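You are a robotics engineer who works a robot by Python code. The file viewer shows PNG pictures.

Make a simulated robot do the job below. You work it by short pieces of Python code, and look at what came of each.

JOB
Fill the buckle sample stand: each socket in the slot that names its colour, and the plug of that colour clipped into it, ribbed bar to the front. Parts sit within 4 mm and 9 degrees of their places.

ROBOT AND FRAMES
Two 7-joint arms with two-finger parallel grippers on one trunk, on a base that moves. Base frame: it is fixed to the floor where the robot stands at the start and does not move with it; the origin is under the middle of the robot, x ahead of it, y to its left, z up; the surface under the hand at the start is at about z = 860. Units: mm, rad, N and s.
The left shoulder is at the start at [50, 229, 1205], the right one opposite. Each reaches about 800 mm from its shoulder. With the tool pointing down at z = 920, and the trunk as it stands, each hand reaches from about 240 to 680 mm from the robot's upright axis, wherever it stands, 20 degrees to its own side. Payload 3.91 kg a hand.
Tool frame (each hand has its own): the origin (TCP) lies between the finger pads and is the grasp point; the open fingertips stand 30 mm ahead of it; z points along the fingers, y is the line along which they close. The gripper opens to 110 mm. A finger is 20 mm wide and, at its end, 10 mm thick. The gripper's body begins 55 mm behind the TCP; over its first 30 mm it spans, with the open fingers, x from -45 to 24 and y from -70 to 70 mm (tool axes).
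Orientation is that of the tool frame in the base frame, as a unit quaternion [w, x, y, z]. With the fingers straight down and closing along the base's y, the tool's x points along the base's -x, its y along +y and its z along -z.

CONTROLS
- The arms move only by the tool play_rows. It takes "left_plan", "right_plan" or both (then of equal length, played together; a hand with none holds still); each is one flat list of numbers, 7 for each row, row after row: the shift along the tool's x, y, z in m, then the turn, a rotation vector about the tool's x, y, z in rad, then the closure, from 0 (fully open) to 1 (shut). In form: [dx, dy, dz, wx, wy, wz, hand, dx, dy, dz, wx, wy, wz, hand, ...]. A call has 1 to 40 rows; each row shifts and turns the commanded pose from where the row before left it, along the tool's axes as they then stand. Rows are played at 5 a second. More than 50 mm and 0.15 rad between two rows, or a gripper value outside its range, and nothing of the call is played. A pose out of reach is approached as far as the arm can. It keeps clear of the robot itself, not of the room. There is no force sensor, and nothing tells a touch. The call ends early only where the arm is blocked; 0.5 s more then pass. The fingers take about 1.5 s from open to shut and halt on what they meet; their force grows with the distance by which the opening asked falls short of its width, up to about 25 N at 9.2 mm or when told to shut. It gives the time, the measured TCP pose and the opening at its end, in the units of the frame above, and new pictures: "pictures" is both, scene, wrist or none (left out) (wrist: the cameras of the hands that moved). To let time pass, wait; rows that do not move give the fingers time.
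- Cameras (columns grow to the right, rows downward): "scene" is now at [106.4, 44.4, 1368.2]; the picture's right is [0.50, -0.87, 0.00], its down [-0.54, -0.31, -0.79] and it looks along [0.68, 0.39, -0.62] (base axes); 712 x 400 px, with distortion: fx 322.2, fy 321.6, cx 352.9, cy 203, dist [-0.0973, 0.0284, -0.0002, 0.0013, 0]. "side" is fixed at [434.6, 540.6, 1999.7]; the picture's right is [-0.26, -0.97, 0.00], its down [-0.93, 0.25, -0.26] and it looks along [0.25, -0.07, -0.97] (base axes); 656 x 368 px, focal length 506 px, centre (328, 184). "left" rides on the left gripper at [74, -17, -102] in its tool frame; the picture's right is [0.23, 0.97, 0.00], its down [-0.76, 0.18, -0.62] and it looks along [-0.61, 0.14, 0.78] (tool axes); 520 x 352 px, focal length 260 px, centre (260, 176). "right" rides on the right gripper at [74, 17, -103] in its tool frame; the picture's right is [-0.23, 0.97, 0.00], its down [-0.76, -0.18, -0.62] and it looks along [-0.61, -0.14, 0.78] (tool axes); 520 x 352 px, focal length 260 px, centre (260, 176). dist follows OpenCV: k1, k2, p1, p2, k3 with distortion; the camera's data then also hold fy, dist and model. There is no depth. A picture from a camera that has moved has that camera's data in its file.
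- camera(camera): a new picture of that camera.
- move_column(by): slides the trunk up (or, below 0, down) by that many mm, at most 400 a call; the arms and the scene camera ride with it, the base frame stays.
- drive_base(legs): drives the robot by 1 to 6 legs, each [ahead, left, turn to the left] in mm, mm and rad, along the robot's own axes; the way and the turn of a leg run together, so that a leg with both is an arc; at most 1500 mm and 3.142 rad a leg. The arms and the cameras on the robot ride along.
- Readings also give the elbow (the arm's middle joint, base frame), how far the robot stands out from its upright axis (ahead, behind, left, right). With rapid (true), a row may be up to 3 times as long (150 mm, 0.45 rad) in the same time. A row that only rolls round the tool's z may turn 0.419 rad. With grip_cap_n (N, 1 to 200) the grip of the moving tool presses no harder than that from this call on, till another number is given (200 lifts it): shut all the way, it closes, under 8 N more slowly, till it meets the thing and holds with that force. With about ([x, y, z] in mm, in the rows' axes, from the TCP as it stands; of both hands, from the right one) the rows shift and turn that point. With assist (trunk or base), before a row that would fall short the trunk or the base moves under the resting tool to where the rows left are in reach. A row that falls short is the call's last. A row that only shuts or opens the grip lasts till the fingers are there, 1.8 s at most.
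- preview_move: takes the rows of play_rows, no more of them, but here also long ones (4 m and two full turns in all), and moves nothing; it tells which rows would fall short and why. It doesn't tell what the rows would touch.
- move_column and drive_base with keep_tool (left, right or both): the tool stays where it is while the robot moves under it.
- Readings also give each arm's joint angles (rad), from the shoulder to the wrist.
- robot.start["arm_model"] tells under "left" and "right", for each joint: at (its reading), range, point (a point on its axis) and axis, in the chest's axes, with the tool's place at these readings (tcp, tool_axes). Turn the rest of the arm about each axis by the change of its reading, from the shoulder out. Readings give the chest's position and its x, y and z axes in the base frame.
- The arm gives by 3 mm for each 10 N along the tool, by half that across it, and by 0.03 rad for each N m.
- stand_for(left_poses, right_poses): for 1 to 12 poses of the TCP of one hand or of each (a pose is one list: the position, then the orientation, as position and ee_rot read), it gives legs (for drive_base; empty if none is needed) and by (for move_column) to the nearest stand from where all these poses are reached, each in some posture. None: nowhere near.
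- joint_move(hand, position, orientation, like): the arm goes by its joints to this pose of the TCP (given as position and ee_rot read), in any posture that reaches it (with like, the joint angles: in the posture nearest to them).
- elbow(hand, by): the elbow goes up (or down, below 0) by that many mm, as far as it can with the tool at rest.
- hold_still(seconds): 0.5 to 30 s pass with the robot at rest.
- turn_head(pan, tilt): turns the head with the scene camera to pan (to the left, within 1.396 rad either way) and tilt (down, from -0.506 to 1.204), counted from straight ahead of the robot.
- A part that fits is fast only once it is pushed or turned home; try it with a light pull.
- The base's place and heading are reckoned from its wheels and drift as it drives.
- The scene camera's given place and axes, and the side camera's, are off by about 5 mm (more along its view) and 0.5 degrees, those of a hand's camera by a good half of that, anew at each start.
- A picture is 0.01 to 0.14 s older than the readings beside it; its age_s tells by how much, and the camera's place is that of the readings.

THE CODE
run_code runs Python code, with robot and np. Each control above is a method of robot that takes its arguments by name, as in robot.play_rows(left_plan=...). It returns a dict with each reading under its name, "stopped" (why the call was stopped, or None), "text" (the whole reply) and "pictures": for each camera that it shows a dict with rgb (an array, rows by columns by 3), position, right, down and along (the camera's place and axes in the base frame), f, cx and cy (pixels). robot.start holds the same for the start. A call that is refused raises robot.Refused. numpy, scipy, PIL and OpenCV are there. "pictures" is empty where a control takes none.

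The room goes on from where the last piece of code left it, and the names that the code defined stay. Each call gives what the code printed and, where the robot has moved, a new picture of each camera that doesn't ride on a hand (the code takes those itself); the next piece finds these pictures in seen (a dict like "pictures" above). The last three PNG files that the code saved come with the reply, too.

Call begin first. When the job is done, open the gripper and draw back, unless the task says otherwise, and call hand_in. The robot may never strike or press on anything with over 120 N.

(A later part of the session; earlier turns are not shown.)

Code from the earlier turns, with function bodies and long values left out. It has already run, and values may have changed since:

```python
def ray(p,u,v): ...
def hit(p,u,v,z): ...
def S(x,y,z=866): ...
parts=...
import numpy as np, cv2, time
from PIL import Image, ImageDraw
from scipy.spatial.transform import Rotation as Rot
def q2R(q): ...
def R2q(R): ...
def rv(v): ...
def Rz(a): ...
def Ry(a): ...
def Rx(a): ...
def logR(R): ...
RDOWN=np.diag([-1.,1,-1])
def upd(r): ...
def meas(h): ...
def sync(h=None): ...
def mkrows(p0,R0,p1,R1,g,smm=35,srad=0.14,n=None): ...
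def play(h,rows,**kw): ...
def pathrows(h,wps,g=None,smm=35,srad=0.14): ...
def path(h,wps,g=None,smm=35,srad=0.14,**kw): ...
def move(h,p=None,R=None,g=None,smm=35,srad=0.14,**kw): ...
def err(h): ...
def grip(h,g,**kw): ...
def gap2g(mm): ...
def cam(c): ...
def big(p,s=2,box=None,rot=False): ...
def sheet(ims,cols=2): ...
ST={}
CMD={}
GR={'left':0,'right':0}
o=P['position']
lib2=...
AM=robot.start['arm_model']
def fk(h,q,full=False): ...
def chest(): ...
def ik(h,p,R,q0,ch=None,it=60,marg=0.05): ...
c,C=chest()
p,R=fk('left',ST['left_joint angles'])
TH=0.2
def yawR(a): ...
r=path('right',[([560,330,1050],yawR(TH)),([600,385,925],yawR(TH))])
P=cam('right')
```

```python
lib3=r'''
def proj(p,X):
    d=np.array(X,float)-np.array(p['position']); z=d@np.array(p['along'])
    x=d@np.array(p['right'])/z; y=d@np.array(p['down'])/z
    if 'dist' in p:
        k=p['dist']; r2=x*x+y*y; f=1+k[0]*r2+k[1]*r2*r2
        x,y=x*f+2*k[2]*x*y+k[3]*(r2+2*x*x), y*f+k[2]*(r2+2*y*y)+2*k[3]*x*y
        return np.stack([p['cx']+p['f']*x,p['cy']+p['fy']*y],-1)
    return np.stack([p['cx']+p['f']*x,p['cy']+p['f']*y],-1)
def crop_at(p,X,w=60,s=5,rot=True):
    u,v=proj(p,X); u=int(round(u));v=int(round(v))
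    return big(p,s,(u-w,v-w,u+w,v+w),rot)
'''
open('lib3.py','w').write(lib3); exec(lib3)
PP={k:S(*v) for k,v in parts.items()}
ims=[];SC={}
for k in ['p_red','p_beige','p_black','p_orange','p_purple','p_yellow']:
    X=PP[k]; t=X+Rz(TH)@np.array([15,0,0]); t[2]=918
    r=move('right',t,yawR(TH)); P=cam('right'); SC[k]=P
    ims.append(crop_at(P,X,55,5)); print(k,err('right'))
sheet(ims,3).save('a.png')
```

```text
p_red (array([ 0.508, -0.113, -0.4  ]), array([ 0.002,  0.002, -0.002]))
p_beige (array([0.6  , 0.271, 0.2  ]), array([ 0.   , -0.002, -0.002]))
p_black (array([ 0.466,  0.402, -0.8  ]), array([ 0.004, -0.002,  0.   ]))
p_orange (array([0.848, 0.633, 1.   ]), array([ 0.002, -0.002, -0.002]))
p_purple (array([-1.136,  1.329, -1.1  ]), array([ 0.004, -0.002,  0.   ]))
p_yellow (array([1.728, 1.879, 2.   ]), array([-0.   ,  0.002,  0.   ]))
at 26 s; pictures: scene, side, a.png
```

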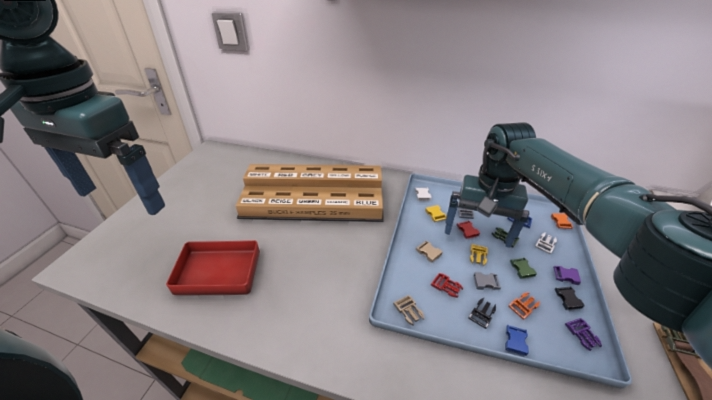

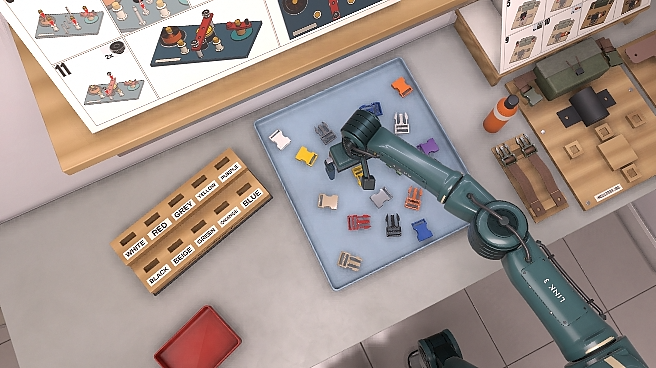

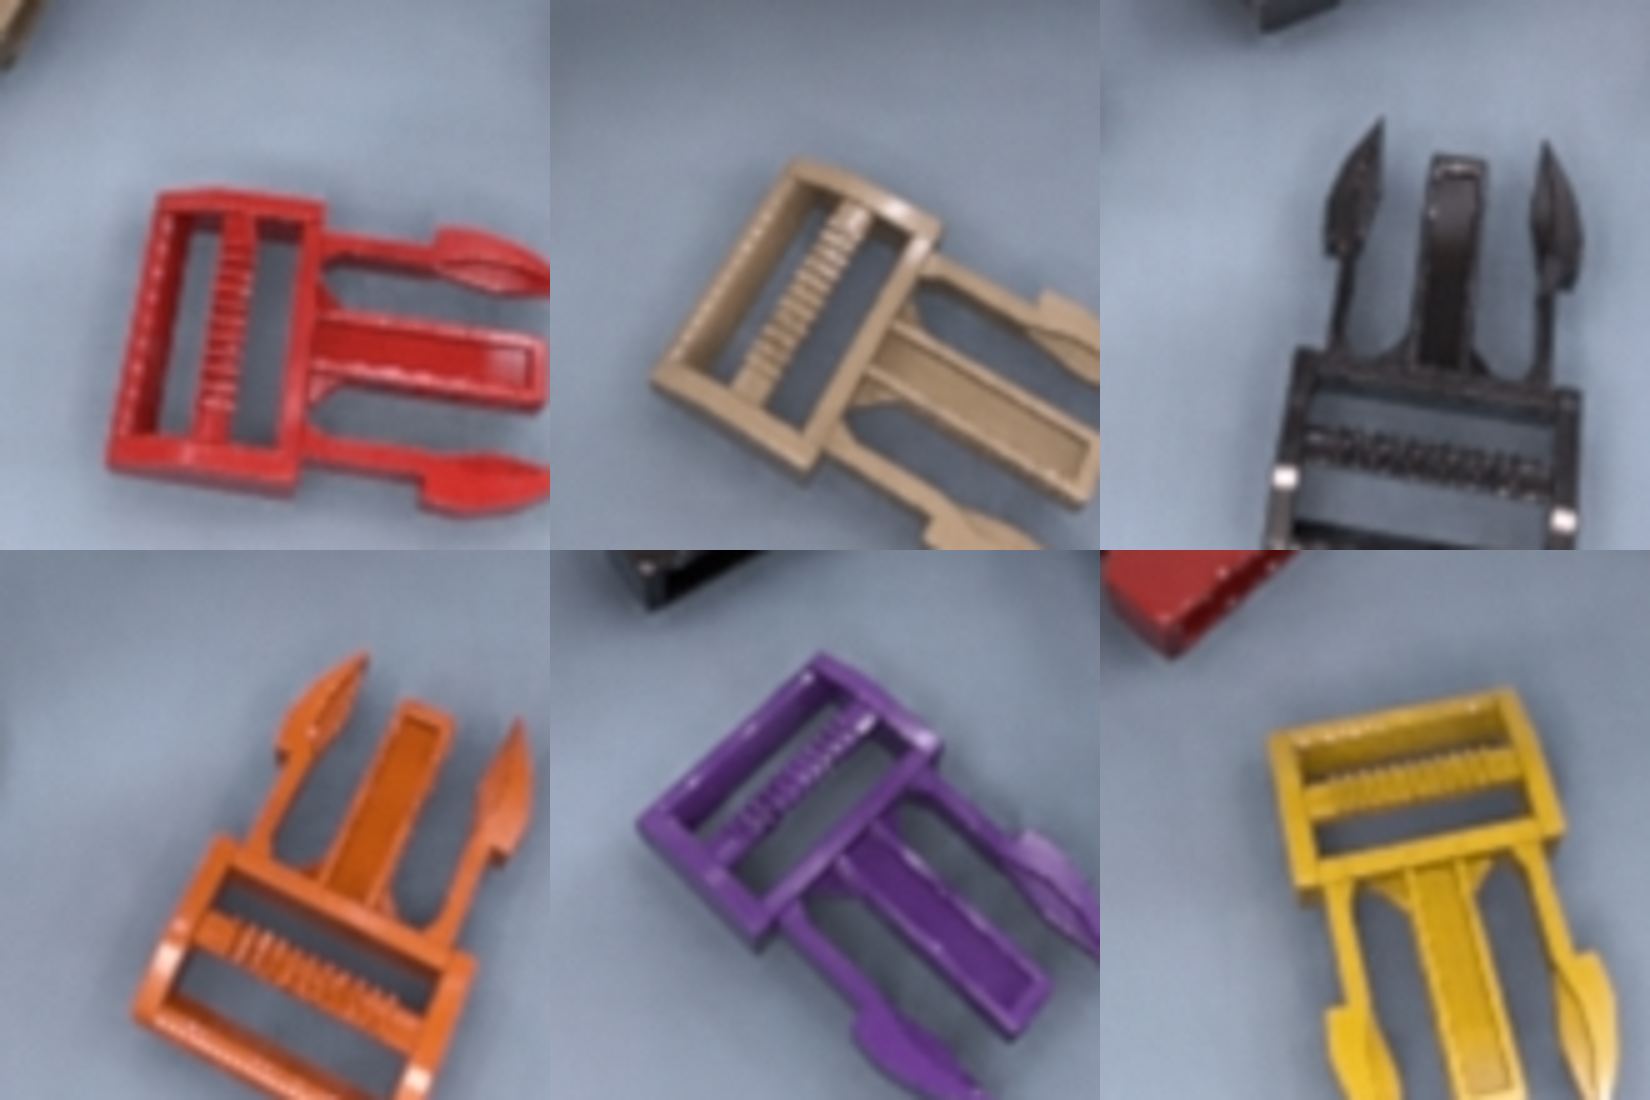

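```python
r=move('right',[560,200,1020],yawR(TH)); print(err('right'))
for i in range(3):
    upd(robot.hold_still(seconds=0.5)); print(err('right'))
def TS(t,s,z): return np.array([t*np.cos(0.193)-s*np.sin(0.193),t*np.sin(0.193)+s*np.cos(0.193),z])
def toTS(p): return np.array([p[0]*np.cos(0.193)+p[1]*np.sin(0.193),-p[0]*np.sin(0.193)+p[1]*np.cos(0.193),p[2]])
print(toTS(meas('left')[0]))
# left hand: camera outboard, looking in toward the legs
Rl=Rz(TH-np.pi/2)@Ry(0.35)@RDOWN
r=move('left',TS(400,720,1050),Rl); print(r['text'])
P=cam('left'); big(P,2,rot=True).save('a.png')
```

```text
(array([0.2, 0.4, 0.1]), array([ 0.003, -0.006, -0.002]))
(array([ 0.6,  0.5, -0.2]), array([ 0.002, -0.002,  0.   ]))
(array([ 0.4,  0.4, -0.1]), array([ 0.002, -0.002,  0.   ]))
(array([ 0.4,  0.4, -0.1]), array([ 0.002, -0.002, -0.002]))
[ 485.842  709.69  1145.3  ]
time: 33.0
left_position: [263.1, 785.3, 1057.2]
left_ee_rot: [-0.125, 0.577, 0.8, 0.104]
left_finger_gap: 110.1
left_joint angles: [0.415, 2.002, -0.442, 2.513, 1.581, -1.496, -0.689]
left_elbow: [18.0, 850.6, 1324.5]
left hand out of reach, approached as far as the arm can: row 12 (row 12: joint 4 at its end (1 is at the shoulder); short by 11.0 mm and 0.122 rad)
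right_position: [560.4, 200.4, 1019.9]
right_ee_rot: [0.001, -0.1, 0.995, 0.001]
right_finger_gap: 109.8
right_joint angles: [1.588, 0.988, -1.58, 1.997, -1.56, 1.571, -2.126]
right_elbow: [436.5, -75.5, 1209.0]
left joints allow a turn about the tool's z of: [2.269, -3.665]
trunk travel left (down, up): [-426.0, 77.0]
robot x, y, heading: [108.5, 342.8, 0.208]
stands out: [461.0, 295.0, 588.0, 538.0]
chest position: [106.4, 344.1, 1206.1]
chest axes: [[0.9789, 0.2043, 0.0001], [-0.2043, 0.9789, 0.0], [-0.0001, 0.0, 1.0]]
head pan, tilt: [0.3, 0.698]
at 33 s; pictures: scene, side, a.png
```

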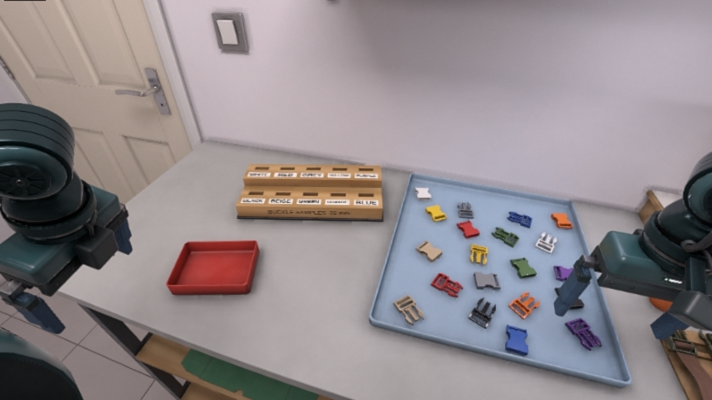

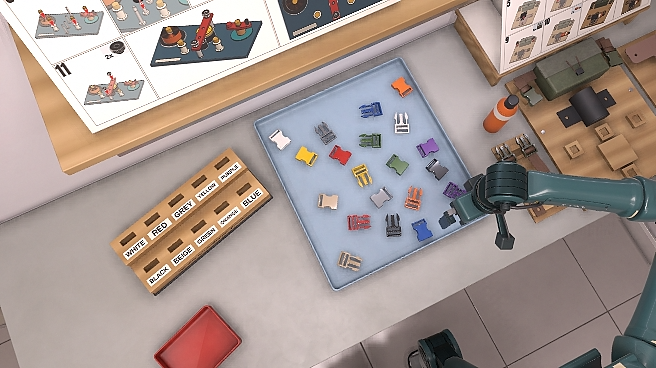

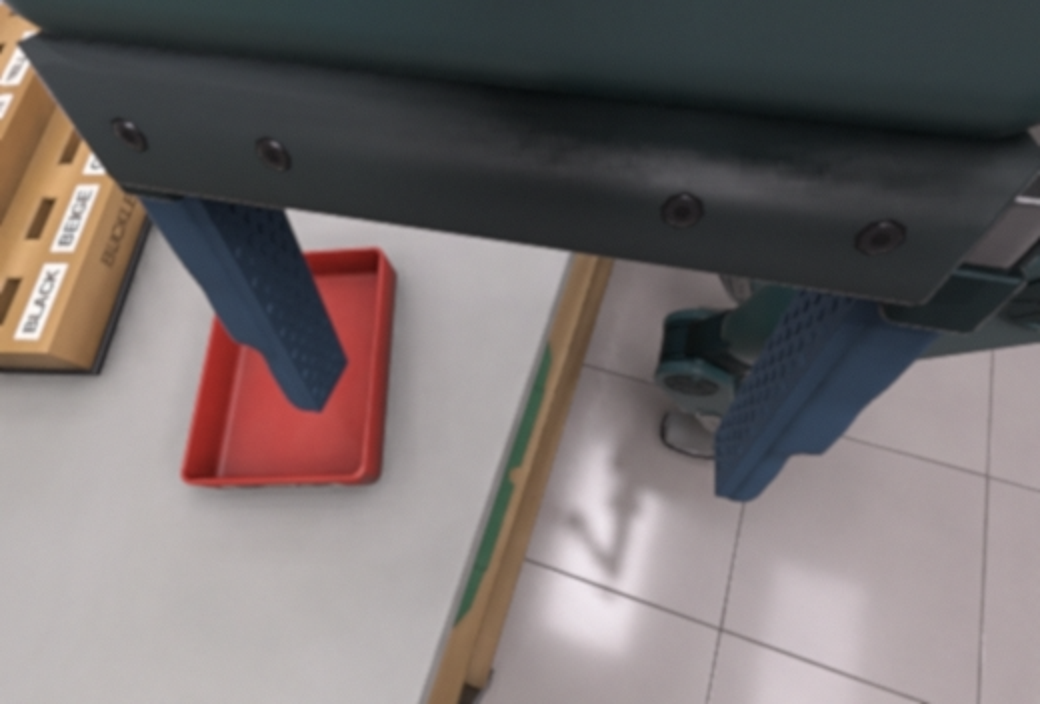

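```python
lib4=r'''
def play(h,rows,**kw):
    r=None
    for i in range(0,len(rows),40):
        rr=rows[i:i+40]
        r=upd(robot.play_rows(**{h+'_plan':[float(x) for row in rr for x in row]},**kw))
        p,R=CMD[h]
        for row in rr:
            p=p+R@np.array(row[:3])*1000; R=R@rv(row[3:6])
        CMD[h]=(p,R); GR[h]=rr[-1][6]
        odd=[l for l in r['text'].split('\n') if ('reach' in l or 'block' in l or 'short' in l or 'stopped' in l)]
        if r['stopped'] or odd:
            print('!!',h,r['stopped'],odd); sync(h); raise RuntimeError('move fell short')
    return r
'''
open('lib4.py','w').write(lib4); exec(lib4); sync('left')
print(r.keys())
o=P['position']; print(toTS(o))
def rr(x,y,s=2): return (520-x/s,352-y/s)
d=ray(P,*rr(657,372)); 
for z in (430,480,530): print('knee',toTS(o+d*(z-o[2])/d[2]))
print('toe',toTS(hit(P,*rr(660,430),0)))
for z in (150,250,350): print('lowshelf',toTS(hit(P,*rr(580,365),z)),toTS(hit(P,*rr(492,670),z)))
for z in (450,550,650): print('midshelf',toTS(hit(P,*rr(562,365),z)),toTS(hit(P,*rr(470,680),z)))
print('edge',toTS(hit(P,*rr(570,255),860)),toTS(hit(P,*rr(420,700),860)))
print('leg',toTS(hit(P,*rr(492,672),0)))
print(toTS([108.5,342.8,0]))
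```

```text
dict_keys(['stopped', 'text', 'time', 'left_position', 'left_ee_rot', 'left_finger_gap', 'left_joint angles', 'left_elbow', 'left hand out of reach, approached as far as the arm can', 'right_position', 'right_ee_rot', 'right_finger_gap', 'right_joint angles', 'right_elbow', "left joints allow a turn about the tool's z of", 'trunk travel left (down, up)', 'robot x, y, heading', 'stands out', 'chest position', 'chest axes', 'head pan, tilt', 'pictures'])
[ 382.485  754.853 1178.8  ]
knee [339.118 480.325 430.   ]
knee [342.014 498.656 480.   ]
knee [344.91  516.987 530.   ]
toe [273.911 453.856   0.   ]
lowshelf [476.215 410.544 150.   ] [454.992 991.566 150.   ]
lowshelf [467.104 444.011 250.   ] [447.944 968.558 250.   ]
lowshelf [457.993 477.478 350.   ] [440.897 945.549 350.   ]
midshelf [474.107 518.964 450.   ] [455.593 942.086 450.   ]
midshelf [461.536 551.331 550.   ] [445.562 916.396 550.   ]
midshelf [448.964 583.697 650.   ] [435.531 890.705 650.   ]
edge [442.336 572.304 860.   ] [436.412 854.897 860.   ]
leg [ 464.348 1029.308    0.   ]
[172.236 315.625   0.   ]
at 33 s; pictures: none, as the robot has not moved
```

```python
r=move('left',TS(480,700,1100),yawR(TH))
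VR=[]
def settle(h,t=0.5): upd(robot.hold_still(seconds=t))
c0=np.array([660,290,0.])
seq=[(0.9,0,960,(0,0)),(0.2,0,1000,(0,0)),(0.2,0.3,950,(20,0)),(0.2,-0.3,950,(0,30)),(-0.6,0,950,(0,0)),(-1.4,0,990,(0,0)),(-1.4,0.3,940,(20,-20)),(-2.2,0,950,(0,0)),(-2.9,0,990,(0,0)),(-2.9,0.5,950,(40,0)),(-2.9,0.3,930,(-20,20)),(-3.7,0,950,(0,0)),(-4.4,0,980,(0,-10))]
for yaw,tilt,z,off in seq:
    move('right',c0+[off[0],off[1],z],Rz(yaw)@Ry(tilt)@RDOWN); settle('right')
    P=cam('right'); VR.append(P); print(yaw,err('right'),ST['right_joint angles'])
sheet([big(p,1,rot=True) for p in VR],4).save('a.png')
```

```text
0.9 (array([-0.6,  0.5,  0. ]), array([0.005, 0.003, 0.   ])) [1.464, 0.567, -1.611, 1.419, -1.641, 1.459, -2.979]
0.2 (array([-0.8, -1.7,  0.5]), array([ 0.002,  0.   , -0.002])) [1.539, 0.579, -1.567, 1.445, -1.593, 1.552, -2.269]
0.2 (array([ 1.2, -0.1, -0.8]), array([ 0.003,  0.003, -0.002])) [1.447, 0.347, -1.588, 0.915, -1.459, 1.703, -2.56]
0.2 (array([-0.1, -0.2, -0.6]), array([ 0.006,  0.002, -0.   ])) [1.463, 0.59, -1.655, 1.634, -1.937, 1.292, -2.023]
-0.6 (array([-0.6, -0.1, -0.1]), array([ 0.004,  0.001, -0.001])) [1.426, 0.571, -1.552, 1.421, -1.682, 1.491, -1.482]
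-1.4 (array([ 1.2, -0.7,  0.6]), array([ 0.003, -0.003, -0.002])) [1.497, 0.579, -1.531, 1.445, -1.635, 1.559, -0.668]
-1.4 (array([-0.1, -1.1, -0.1]), array([ 0.004, -0.004, -0.001])) [1.319, 0.7, -1.431, 1.36, -1.517, 1.314, -0.92]
-2.2 (array([-0.6,  0.3,  0.7]), array([ 0.001, -0.002, -0.002])) [1.419, 0.567, -1.536, 1.422, -1.693, 1.504, 0.122]
-2.9 (array([1. , 0.2, 1. ]), array([ 0.   , -0.002, -0.001])) [1.464, 0.572, -1.48, 1.44, -1.667, 1.59, 0.827]
-2.9 (array([-1.7, -0.4,  0.2]), array([ 0.007, -0.002, -0.002])) [1.351, 0.702, -1.543, 1.669, -2.178, 1.19, 1.044]
-2.9 (array([-0.4,  0.7,  1.9]), array([-0.   ,  0.001, -0.   ])) [1.358, 0.642, -1.573, 1.724, -2.028, 1.33, 1.105]
-3.7 (array([-0.6,  1.1, -0.3]), array([ 0.004, -0.001, -0.003])) [1.354, 0.564, -1.433, 1.424, -1.756, 1.56, 1.616]
-4.4 (array([-0.6, -0.3,  1.1]), array([ 0.004, -0.005,  0.003])) [1.37, 0.595, -1.382, 1.459, -1.747, 1.621, 2.306]
at 61 s; pictures: scene, side
```

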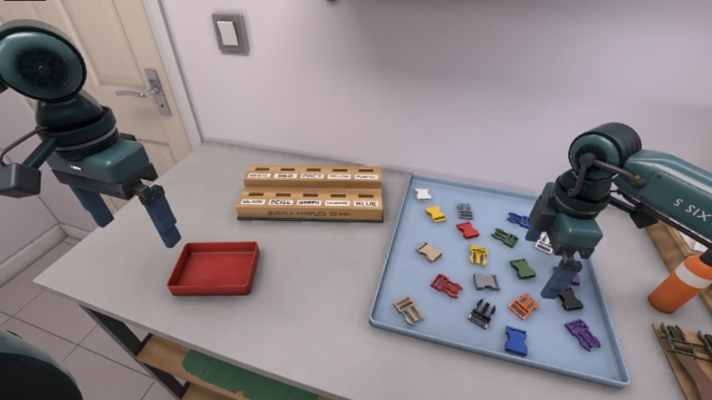

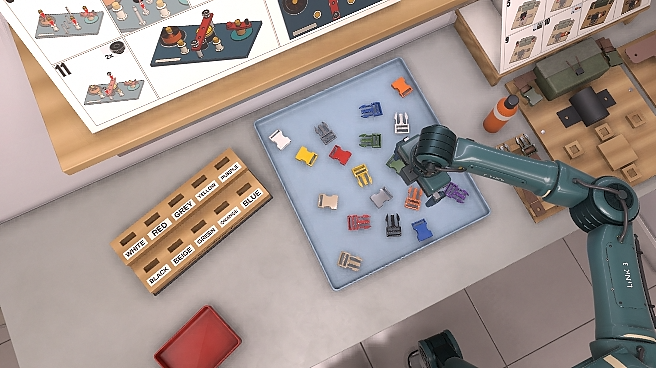

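View /workdir/runs/start0/a.png

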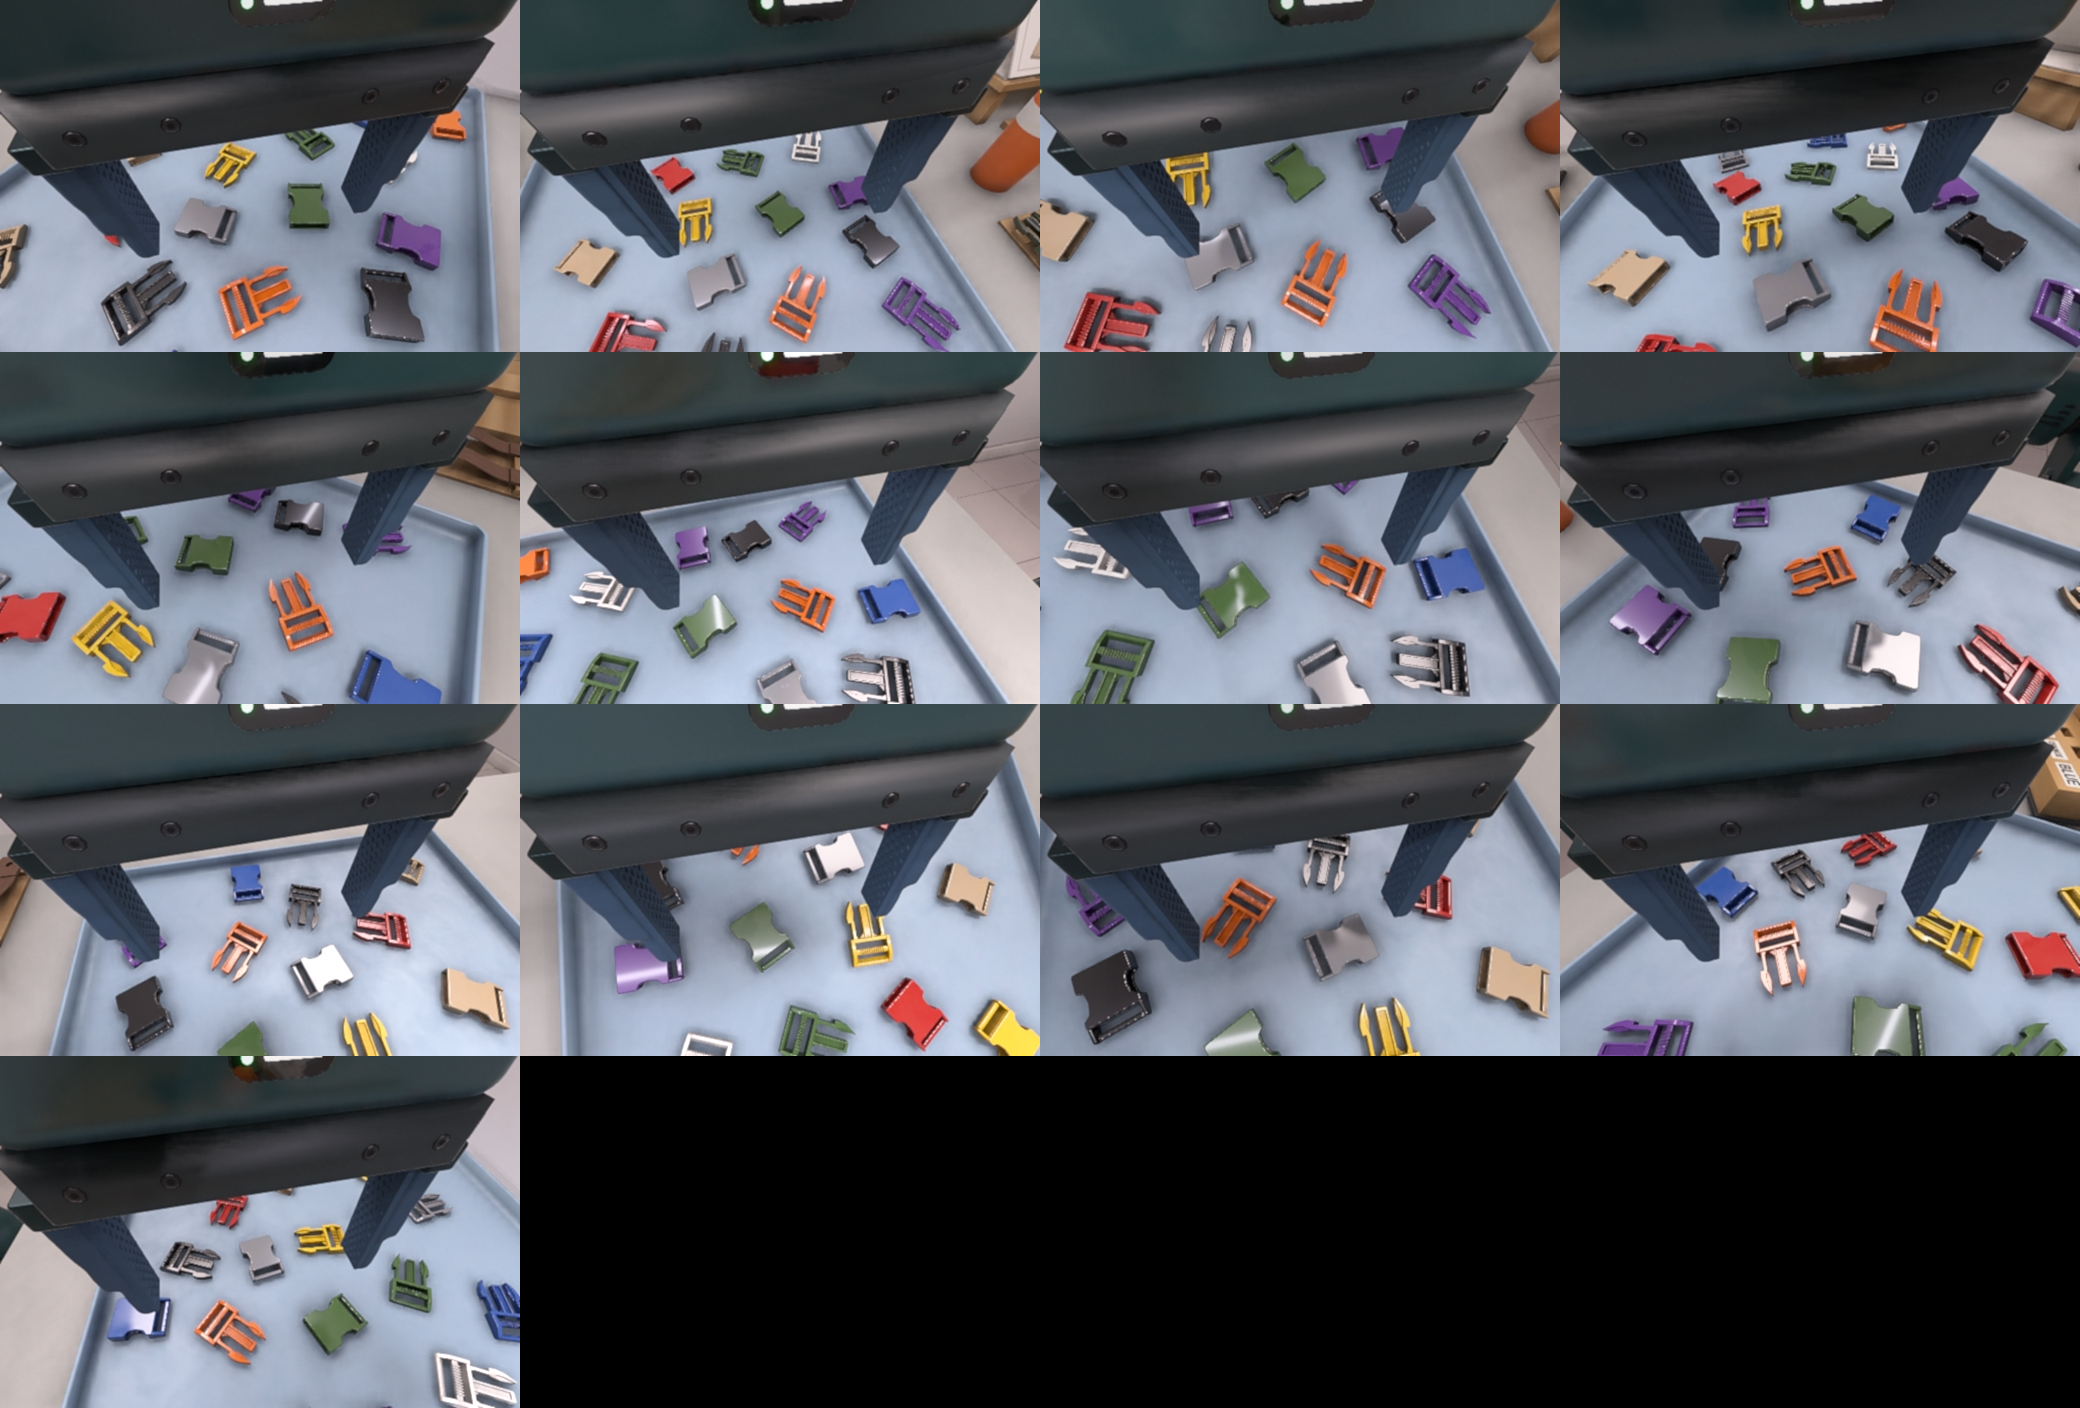

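```python
from scipy.optimize import least_squares
from scipy import ndimage as ndi
def nomcam(p):
    pt,Rt=p['tcp']; Rc=np.array([p['right'],p['down'],p['along']]).T
    return Rt.T@(np.array(p['position'])-pt), Rot.from_matrix(Rt.T@Rc).as_matrix()
ts=np.array([nomcam(p)[0] for p in VR]); print(ts.mean(0),ts.std(0))
Rs=Rot.from_matrix([nomcam(p)[1] for p in VR]); print(Rs.mean().as_matrix(), (Rs*Rs.mean().inv()).as_rotvec().std(0))
NOM={'right':(ts.mean(0),Rs.mean().as_matrix())}
def gmask_right():
    m=np.zeros((352,520),np.uint8)
    poly=np.array([(0,0),(520,0),(520,50),(468,115),(436,120),(405,180),(368,216),(350,214),(338,190),(362,122),(126,162),(163,220),(163,260),(138,261),(100,238),(40,180),(0,160)])
    cv2.fillPoly(m,[poly],1); return m[::-1,::-1].copy()
GM=gmask_right()
def nontray(rgb):
    f=cv2.GaussianBlur(rgb.astype(np.float32),(0,0),0.6)+8
    l=np.log(f); a=l[...,2]-l[...,0]; b=l[...,1]-0.5*(l[...,0]+l[...,2])
    return a,b
a,b=nontray(VR[1]['rgb']); 
for nm,(x,y) in dict(tray=(300,230),tray2=(150,300),grey=(195,285),black=(350,240)).items(): print(nm,a[351-y,519-x],b[351-y,519-x])
outs=[]
for p in VR:
    a,b=nontray(p['rgb']); ok=GM==0
    a0=np.median(a[ok]);b0=np.median(b[ok])
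    d=np.hypot(a-a0,(b-b0)*1.5); p['d']=d
    outs.append(Image.fromarray(np.clip(d*600*ok,0,255).astype(np.uint8)).rotate(180).convert('RGB'))
sheet(outs[:9],3).save('a.png')
```

```text
[  73.766   16.909 -102.219] [1.093 1.213 0.468]
[[-0.227 -0.762 -0.607]
 [ 0.974 -0.178 -0.141]
 [-0.    -0.623  0.782]] [0.001 0.002 0.001]
tray 0.17925644 -0.018271923
tray2 0.16539955 -0.02334547
grey -0.005167961 -0.046878815
black 0.011661053 -0.054258823
at 61 s; pictures: a.png
```

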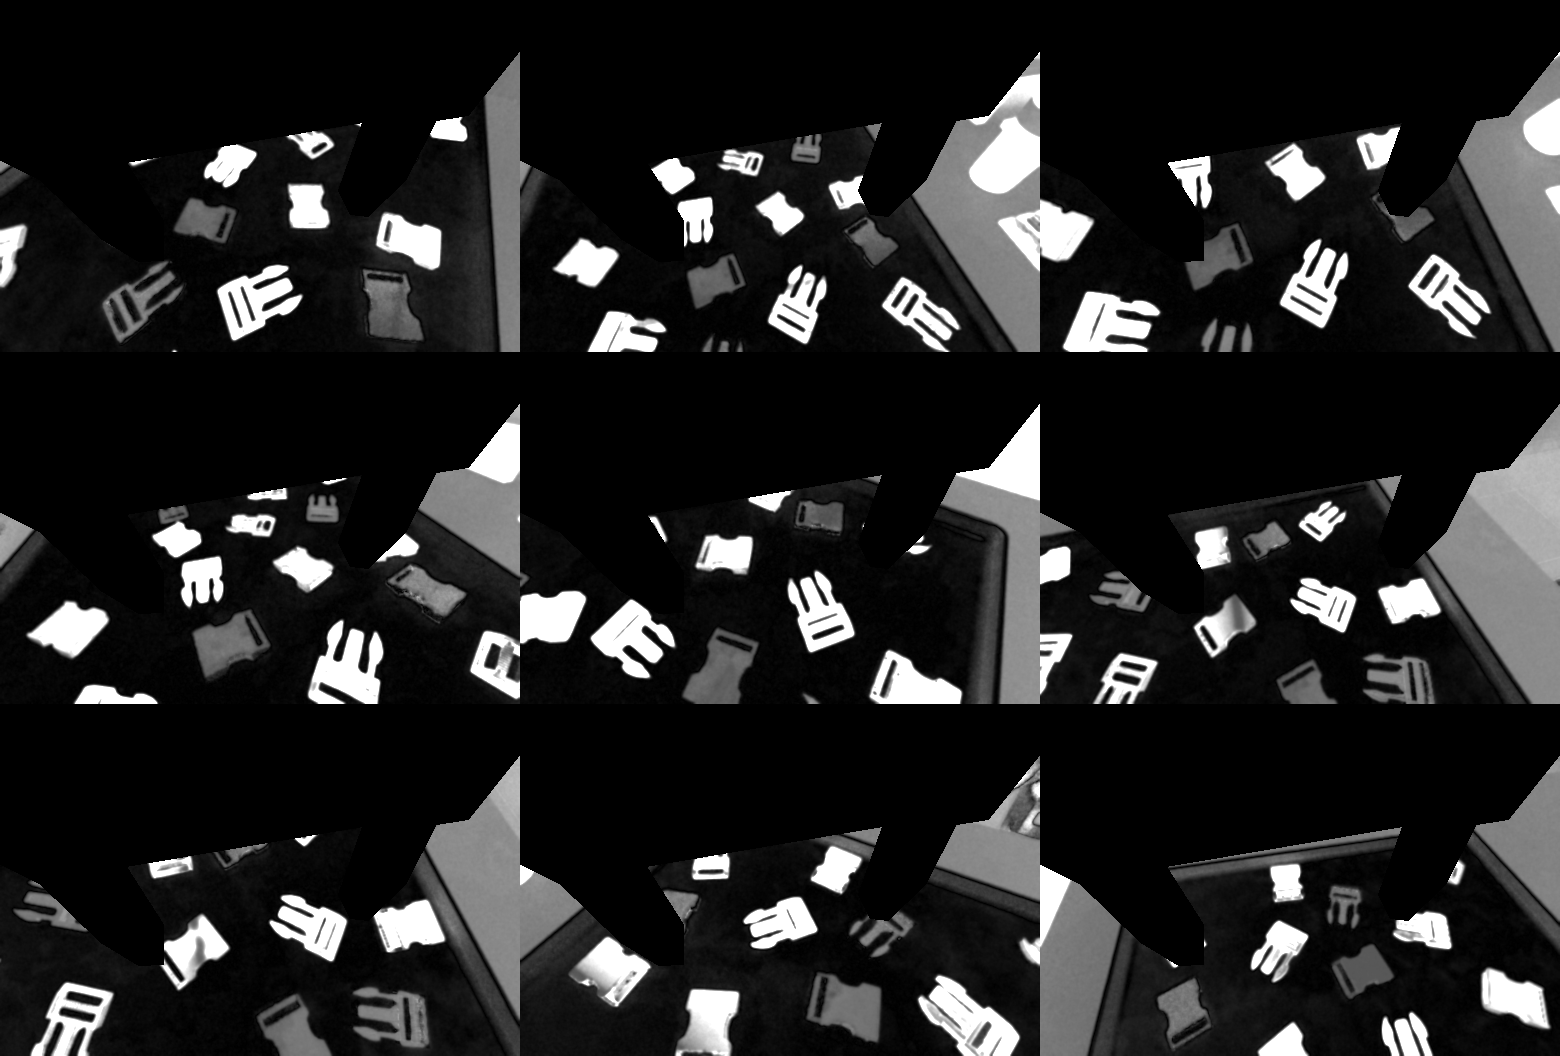

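```python
r=robot.camera(camera='right'); print(r['text']); print(r.keys())
for p,(yaw,tilt,z,off) in zip(VR,seq):
    p['cmd']=(c0+[off[0],off[1],z],Rz(yaw)@Ry(tilt)@RDOWN)
def campose(p): return np.array(p['position']),Rot.from_matrix(np.array([p['right'],p['down'],p['along']]).T).as_matrix()
for p in VR:
    c,Rc=campose(p); Rt=Rc@NOM['right'][1].T; pt=c-Rt@NOM['right'][0]
    print('cam-cmd',pt-p['cmd'][0],logR(Rt@p['cmd'][1].T),' meas-cmd',p['tcp'][0]-p['cmd'][0],logR(p['tcp'][1]@p['cmd'][1].T))
```

```text
taken
dict_keys(['stopped', 'text', 'taken', 'pictures'])
cam-cmd [-1.144 -0.214 -0.509] [ 0.005  0.002 -0.002]  meas-cmd [-0.6  0.5  0. ] [0.005 0.003 0.   ]
cam-cmd [-1.208 -1.387  0.832] [ 0.002  0.001 -0.002]  meas-cmd [-0.8 -1.7  0.5] [ 0.002  0.    -0.002]
cam-cmd [-0.727  0.84   0.379] [ 0.003  0.001 -0.003]  meas-cmd [ 1.2 -0.1 -0.8] [ 0.003  0.003 -0.002]
cam-cmd [-1.256  1.539 -0.896] [ 0.004  0.003 -0.001]  meas-cmd [-0.1 -0.2 -0.6] [ 0.006  0.002 -0.   ]
cam-cmd [-1.359  0.079  0.129] [ 0.003 -0.001 -0.001]  meas-cmd [-0.6 -0.1 -0.1] [ 0.004  0.001 -0.001]
cam-cmd [-1.11  -1.114 -0.074] [ 0.    -0.005 -0.001]  meas-cmd [ 1.2 -0.7  0.6] [ 0.003 -0.003 -0.002]
cam-cmd [-1.663 -1.677 -0.793] [ 0.005 -0.004 -0.002]  meas-cmd [-0.1 -1.1 -0.1] [ 0.004 -0.004 -0.001]
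cam-cmd [-0.674  0.01   0.265] [ 0.002 -0.004 -0.001]  meas-cmd [-0.6  0.3  0.7] [ 0.001 -0.002 -0.002]
cam-cmd [ 0.105 -0.117  0.877] [ 0.001 -0.003  0.   ]  meas-cmd [1.  0.2 1. ] [ 0.    -0.002 -0.001]
cam-cmd [-1.355  0.333  0.4  ] [ 0.006 -0.    -0.001]  meas-cmd [-1.7 -0.4  0.2] [ 0.007 -0.002 -0.002]
cam-cmd [-2.385  0.392  1.269] [ 0.     0.    -0.002]  meas-cmd [-0.4  0.7  1.9] [-0.     0.001 -0.   ]
cam-cmd [-1.715  0.191  0.229] [ 0.004 -0.001 -0.003]  meas-cmd [-0.6  1.1 -0.3] [ 0.004 -0.001 -0.003]
cam-cmd [-0.832  0.702  1.84 ] [ 0.001 -0.006  0.003]  meas-cmd [-0.6 -0.3  1.1] [ 0.004 -0.005  0.003]
at 61 s; pictures: none, as the robot has not moved
```

```python
lib5=r'''
from scipy.optimize import least_squares
from scipy import ndimage as ndi
ANG=np.arange(24)*2*np.pi/24; DIRS=np.c_[np.cos(ANG),np.sin(ANG)]
def campose(p): return np.array(p['position'],float),Rot.from_matrix(np.array([p['right'],p['down'],p['along']]).T).as_matrix()
def chroma(rgb,s=0.6):
    f=cv2.GaussianBlur(rgb.astype(np.float32),(0,0),s)+8
    l=np.log(f); return l[...,2]-l[...,0], l[...,1]-0.5*(l[...,0]+l[...,2])
def blobs(p,gm,thr=0.085,bg=None):
    a,b=chroma(p['rgb']); ok=gm==0
    if bg is None:
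        sel=ok&(a>0.12)&(a<0.28); a0=np.median(a[sel]);b0=np.median(b[sel])
    else: a0,b0=bg
    d=np.hypot(a-a0,(b-b0)*1.5)
    m=((d>thr)&ok).astype(np.uint8); m=cv2.morphologyEx(m,cv2.MORPH_OPEN,np.ones((2,2),np.uint8))
    lab,n=ndi.label(cv2.dilate(m,np.ones((3,3),np.uint8))); out=[]
    bad=cv2.dilate(gm,np.ones((3,3),np.uint8))>0; bad[0]=bad[-1]=True; bad[:,0]=bad[:,-1]=True
    D=cv2.resize(d,None,fx=4,fy=4,interpolation=cv2.INTER_LINEAR)
    for i in range(1,n+1):
        c=lab==i
        if c.sum()<200 or c.sum()>9000 or (c&bad).any(): continue
        lv=max(thr,0.4*np.percentile(d[c&(m>0)],50))
        C=np.kron(c,np.ones((4,4),bool))&(D>lv)
        C=cv2.morphologyEx(C.astype(np.uint8),cv2.MORPH_OPEN,np.ones((4,4),np.uint8))
        ys,xs=np.nonzero(C)
        if len(xs)<100: continue
        pts=np.c_[xs+0.5,ys+0.5]/4
        h=cv2.convexHull(pts.astype(np.float32))[:,0]; M=cv2.moments(h)
        out.append(dict(c=np.array([M['m10'],M['m01']])/M['m00'],sup=(h@DIRS.T).max(0),hull=h,pts=pts[::5]))
    return out
def pj(c,Rc,X,f=259.7):
    d=(X-c)@Rc; return np.stack([260+f*d[...,0]/d[...,2],176+f*d[...,1]/d[...,2]],-1)
def hullpts(sec):
    return np.array([[x,sy*w/2,sz*t/2] for x,w,t in sec for sy in(-1,1) for sz in(-1,1)])
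'''
open('lib5.py','w').write(lib5); exec(lib5)
# part axis: points to the end that is UP in the stand (socket mouth, plug's bar end)
axpx={'s_white':((738,375),(783,420)),'s_yellow':((890,478),(840,450)),'s_red':((972,445),(1030,478)),'s_orange':((1270,210),(1228,168)),'s_purple':((1320,448),(1388,418)),'s_green':((1203,478),(1260,518)),'s_black':((1365,497),(1413,540)),'s_grey':((1190,605),(1138,652)),'s_beige':((918,642),(988,650)),'s_blue':((1312,725),(1343,798)),
'p_grey':((920,338),(965,405)),'p_blue':((1080,287),(1165,275)),'p_white':((1248,292),(1248,372)),'p_green':((1078,402),(1165,402)),'p_yellow':((1105,582),(1072,505)),'p_orange':((1308,590),(1283,675)),'p_purple':((1505,632),(1425,588)),'p_red':((1122,727),(1032,730)),'p_black':((1212,697),(1215,785)),'p_beige':((1082,900),(1000,870))}
PY={k:float(np.arctan2(*((S(*b)-S(*a))[[1,0]]))) for k,(a,b) in axpx.items()}
obs=[];offs=[]
for i,p in enumerate(VR):
    for b in blobs(p,GM):
        X=hit(p,*b['c'],866)
        k=min(PP,key=lambda k:np.linalg.norm(PP[k]+[-10,-14,0]-X))
        if np.linalg.norm(PP[k]+[-10,-14,0]-X)<18: obs.append((i,k,b)); offs.append(X-PP[k])
print(len(obs),np.mean(offs,0),np.std(offs,0))
keys=sorted({k for _,k,_ in obs if sum(o[1]==k for o in obs)>=2}); obs=[o for o in obs if o[1] in keys]; print(keys)
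off=np.mean(offs,0)
def shapes(v):
    s=[(v[0],v[1],v[2]),(v[3],v[4],v[5]),(-v[0],v[6],v[7])]
    p=[(v[8],v[9],v[10]),(v[11],v[12],v[13]),(v[14],v[15],v[16]),(-v[8],v[17],v[18])]
    return {'s':hullpts(s),'p':hullpts(p)}
v0=np.array([21,34,10, -10,34,11, 31,8,  26,33,7, 12,33,10, -14,32,6, 21,2.])
def unpack(x):
    return x[:6],x[6:25],x[25:27],x[27:27+4*len(keys)].reshape(-1,4),x[27+4*len(keys):].reshape(-1,6)
def viewpose(p,src):
    if src=='cam':
        c,Rc=campose(p); Rt=Rc@NOM['right'][1].T; return c-Rt@NOM['right'][0],Rt
    return p[src]
def res(x,src,VP):
    he,v,zz,pp,dv=unpack(x); sh=shapes(v); out=[]
    t=NOM['right'][0]+he[:3]; Rh=NOM['right'][1]@rv(he[3:]/100)
    cams=[]
    for (pt,Rt),d in zip(VP,dv):
        Rt=rv(d[3:]/1000)@Rt; cams.append((pt+d[:3]+Rt@t,Rt@Rh))
    for i,k,b in obs:
        q=pp[keys.index(k)]; X=sh[k[0]]@Rz(q[2]/100).T+[q[0],q[1],zz[int(k[0]=='p')]]
        out.append(((pj(*cams[i],X)@DIRS.T).max(0)+q[3]-b['sup'])/1.0)
    out+= [he[:3]/3,he[3:]/0.6,(v-v0)/5,pp[:,3]/0.4,(dv[:,:3]/0.7).ravel(),(dv[:,3:]/1.5).ravel()]
    return np.concatenate(out)
x0=np.r_[np.zeros(6),v0,866,866,np.array([[*(PP[k]+off)[:2],PY[k]*100,0] for k in keys]).ravel(),np.zeros(6*len(VR))]
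t0=time.time()
VP=[viewpose(p,'tcp') for p in VR]
sol=least_squares(res,x0,args=('tcp',VP),loss='soft_l1',max_nfev=25)
he,v,zz,pp,dv=unpack(sol.x); print(time.time()-t0,sol.cost,np.std(sol.fun[:24*len(obs)])); print(he,v,zz,pp,dv,sep='\n')
```

```text
47 [-8.014 -8.183  0.   ] [1.891 1.789 0.   ]
['p_black', 'p_green', 'p_orange', 'p_purple', 's_beige', 's_black', 's_green', 's_grey']
2.837862253189087 160.71865505089679 0.6001751393497797
[ 0.152 -1.024  0.654 -0.415  0.033  0.04 ]
[ 21.048  30.45    7.031 -11.555  32.088   6.454  29.931   1.511  25.206  31.795   1.787  13.639  32.864   7.974 -17.256  31.471   2.932  22.886   3.564]
[869.566 867.16 ]
[[ 589.12   336.136  295.328   -1.046]
 [ 796.418  332.218 -184.077   -0.098]
 [ 638.193  272.001  264.081    0.827]
 [ 625.403  174.964   77.251    0.256]
 [ 676.818  465.143 -193.848    0.813]
 [ 690.422  201.084 -258.029   -1.103]
 [ 723.169  287.217 -248.19    -0.301]
 [ 656.977  344.239  198.892   -0.043]]
[[ 0.304 -0.485  0.103 -0.19  -0.518  0.109]
 [-0.027  0.65   0.307  0.908 -0.099  1.291]
 [-0.117 -0.035  0.021  0.133  0.031  0.176]
 [-0.458  0.316  0.43  -0.082 -0.401 -1.292]
 [ 0.997 -0.713  0.094  0.231 -0.27   0.283]
 [-0.777  0.266 -0.053  0.359  0.292 -0.306]
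 [-0.168  0.101  0.352  0.225  0.324 -0.022]
 [ 0.349 -0.218 -0.432 -0.349 -0.011 -0.096]
 [-0.256  0.202 -0.149  0.029  0.001  0.05 ]
 [ 0.221  0.15  -0.736  0.401  0.054 -0.164]
 [-0.075 -0.162  0.134 -0.965  0.044  0.09 ]
 [ 0.085 -0.37  -0.274 -0.174 -0.152 -0.663]
 [ 0.064  0.178  0.019 -0.057 -0.506  0.407]]
at 61 s; pictures: none, as the robot has not moved
```

```python
HE={'right':(NOM['right'][0]+he[:3],NOM['right'][1]@rv(he[3:]/100))}
VSH=v.copy()
move('right',[590,220,960],Rz(-2.9)@RDOWN,g=1.0)
move('right',[590,220,902],None); settle('right'); print(err('right'),ST['right_finger_gap'])
P=cam('right'); big(P,2,rot=True).save('a.png')
for z in np.arange(899,886,-1.0):
    move('right',[590,220,z],None); e=err('right')[0]; print(z,e)
    if e[2]>2.2: break
move('right',[590,220,940],None); print(err('right'))
```

```text
(array([-0.1,  0.6,  0. ]), array([-0.   ,  0.002, -0.001])) 0.0
899.0 [ 1.2 -2.   0.9]
898.0 [-0.8  0.2  0.6]
897.0 [ 0.2 -0.5  0.1]
896.0 [ 0.4 -0.2 -0.7]
895.0 [ 0.4 -0.2  0.2]
894.0 [-0.6  0.2  1.3]
893.0 [-0.5  0.   1.8]
892.0 [-0.5  0.   2.8]
(array([-1. ,  0.1,  0.6]), array([ 0.002,  0.002, -0.003]))
at 70 s; pictures: scene, side, a.png
```

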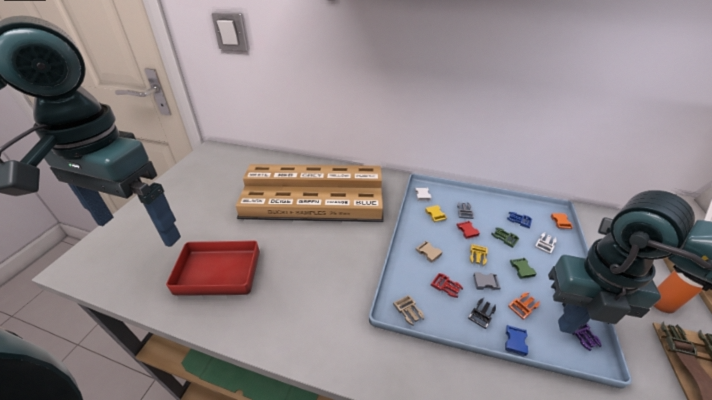

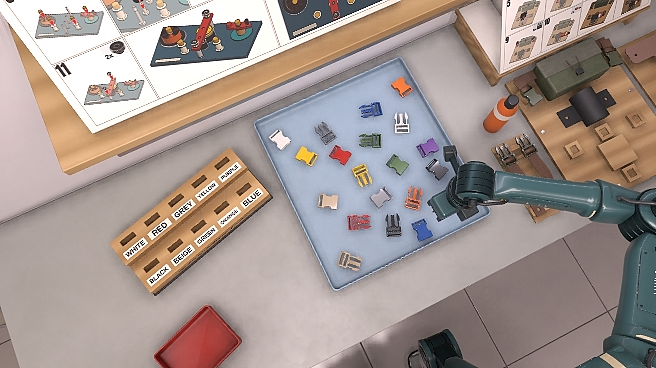

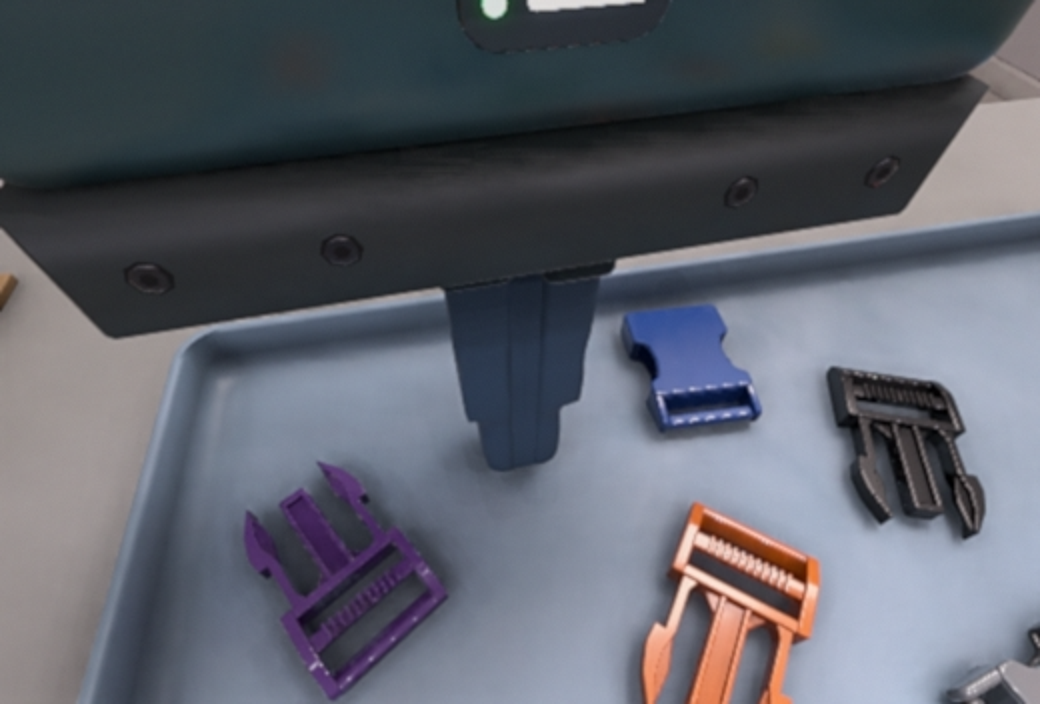

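```python
print('white leg',toTS(hit(ims_[3],20,355,0)) if 'ims_' in globals() else None)
ZTRAY=864.8
move('right',[560,200,1030],Rz(-1.4)@RDOWN,g=0.0)
r=upd(robot.turn_head(pan=1.35,tilt=0.75)); p=r['pictures']['scene']; big(p,1.5).save('a.png')
r=upd(robot.drive_base(legs=[[0,0,0.9]])); sync(); print(r['text'])
r=upd(robot.turn_head(pan=-0.7,tilt=0.7))
```

```text
white leg None
time: 76.5
left_position: [-105.4, 790.0, 1098.0]
left_ee_rot: [-0.003, -0.537, 0.844, -0.003]
left_finger_gap: 110.1
left_joint angles: [0.182, 1.888, -0.031, 2.176, 1.922, -1.525, 0.559]
left_elbow: [-347.3, 613.4, 1298.0]
right_position: [491.4, 621.3, 1030.8]
right_ee_rot: [-0.001, 0.235, 0.972, 0.002]
right_finger_gap: 109.9
right_joint angles: [1.518, 0.983, -1.435, 1.995, -1.56, 1.662, -0.52]
right_elbow: [638.4, 357.9, 1193.5]
trunk travel left (down, up): [-419.0, 84.0]
robot x, y, heading: [104.2, 342.1, 1.139]
stands out: [485.0, 295.0, 595.0, 539.0]
chest position: [105.5, 344.4, 1200.2]
chest axes: [[0.4208, 0.9072, 0.0001], [-0.9072, 0.4208, -0.0003], [-0.0003, 0.0001, 1.0]]
head pan, tilt: [1.349, 0.749]
at 79 s; pictures: scene, side, a.png
```

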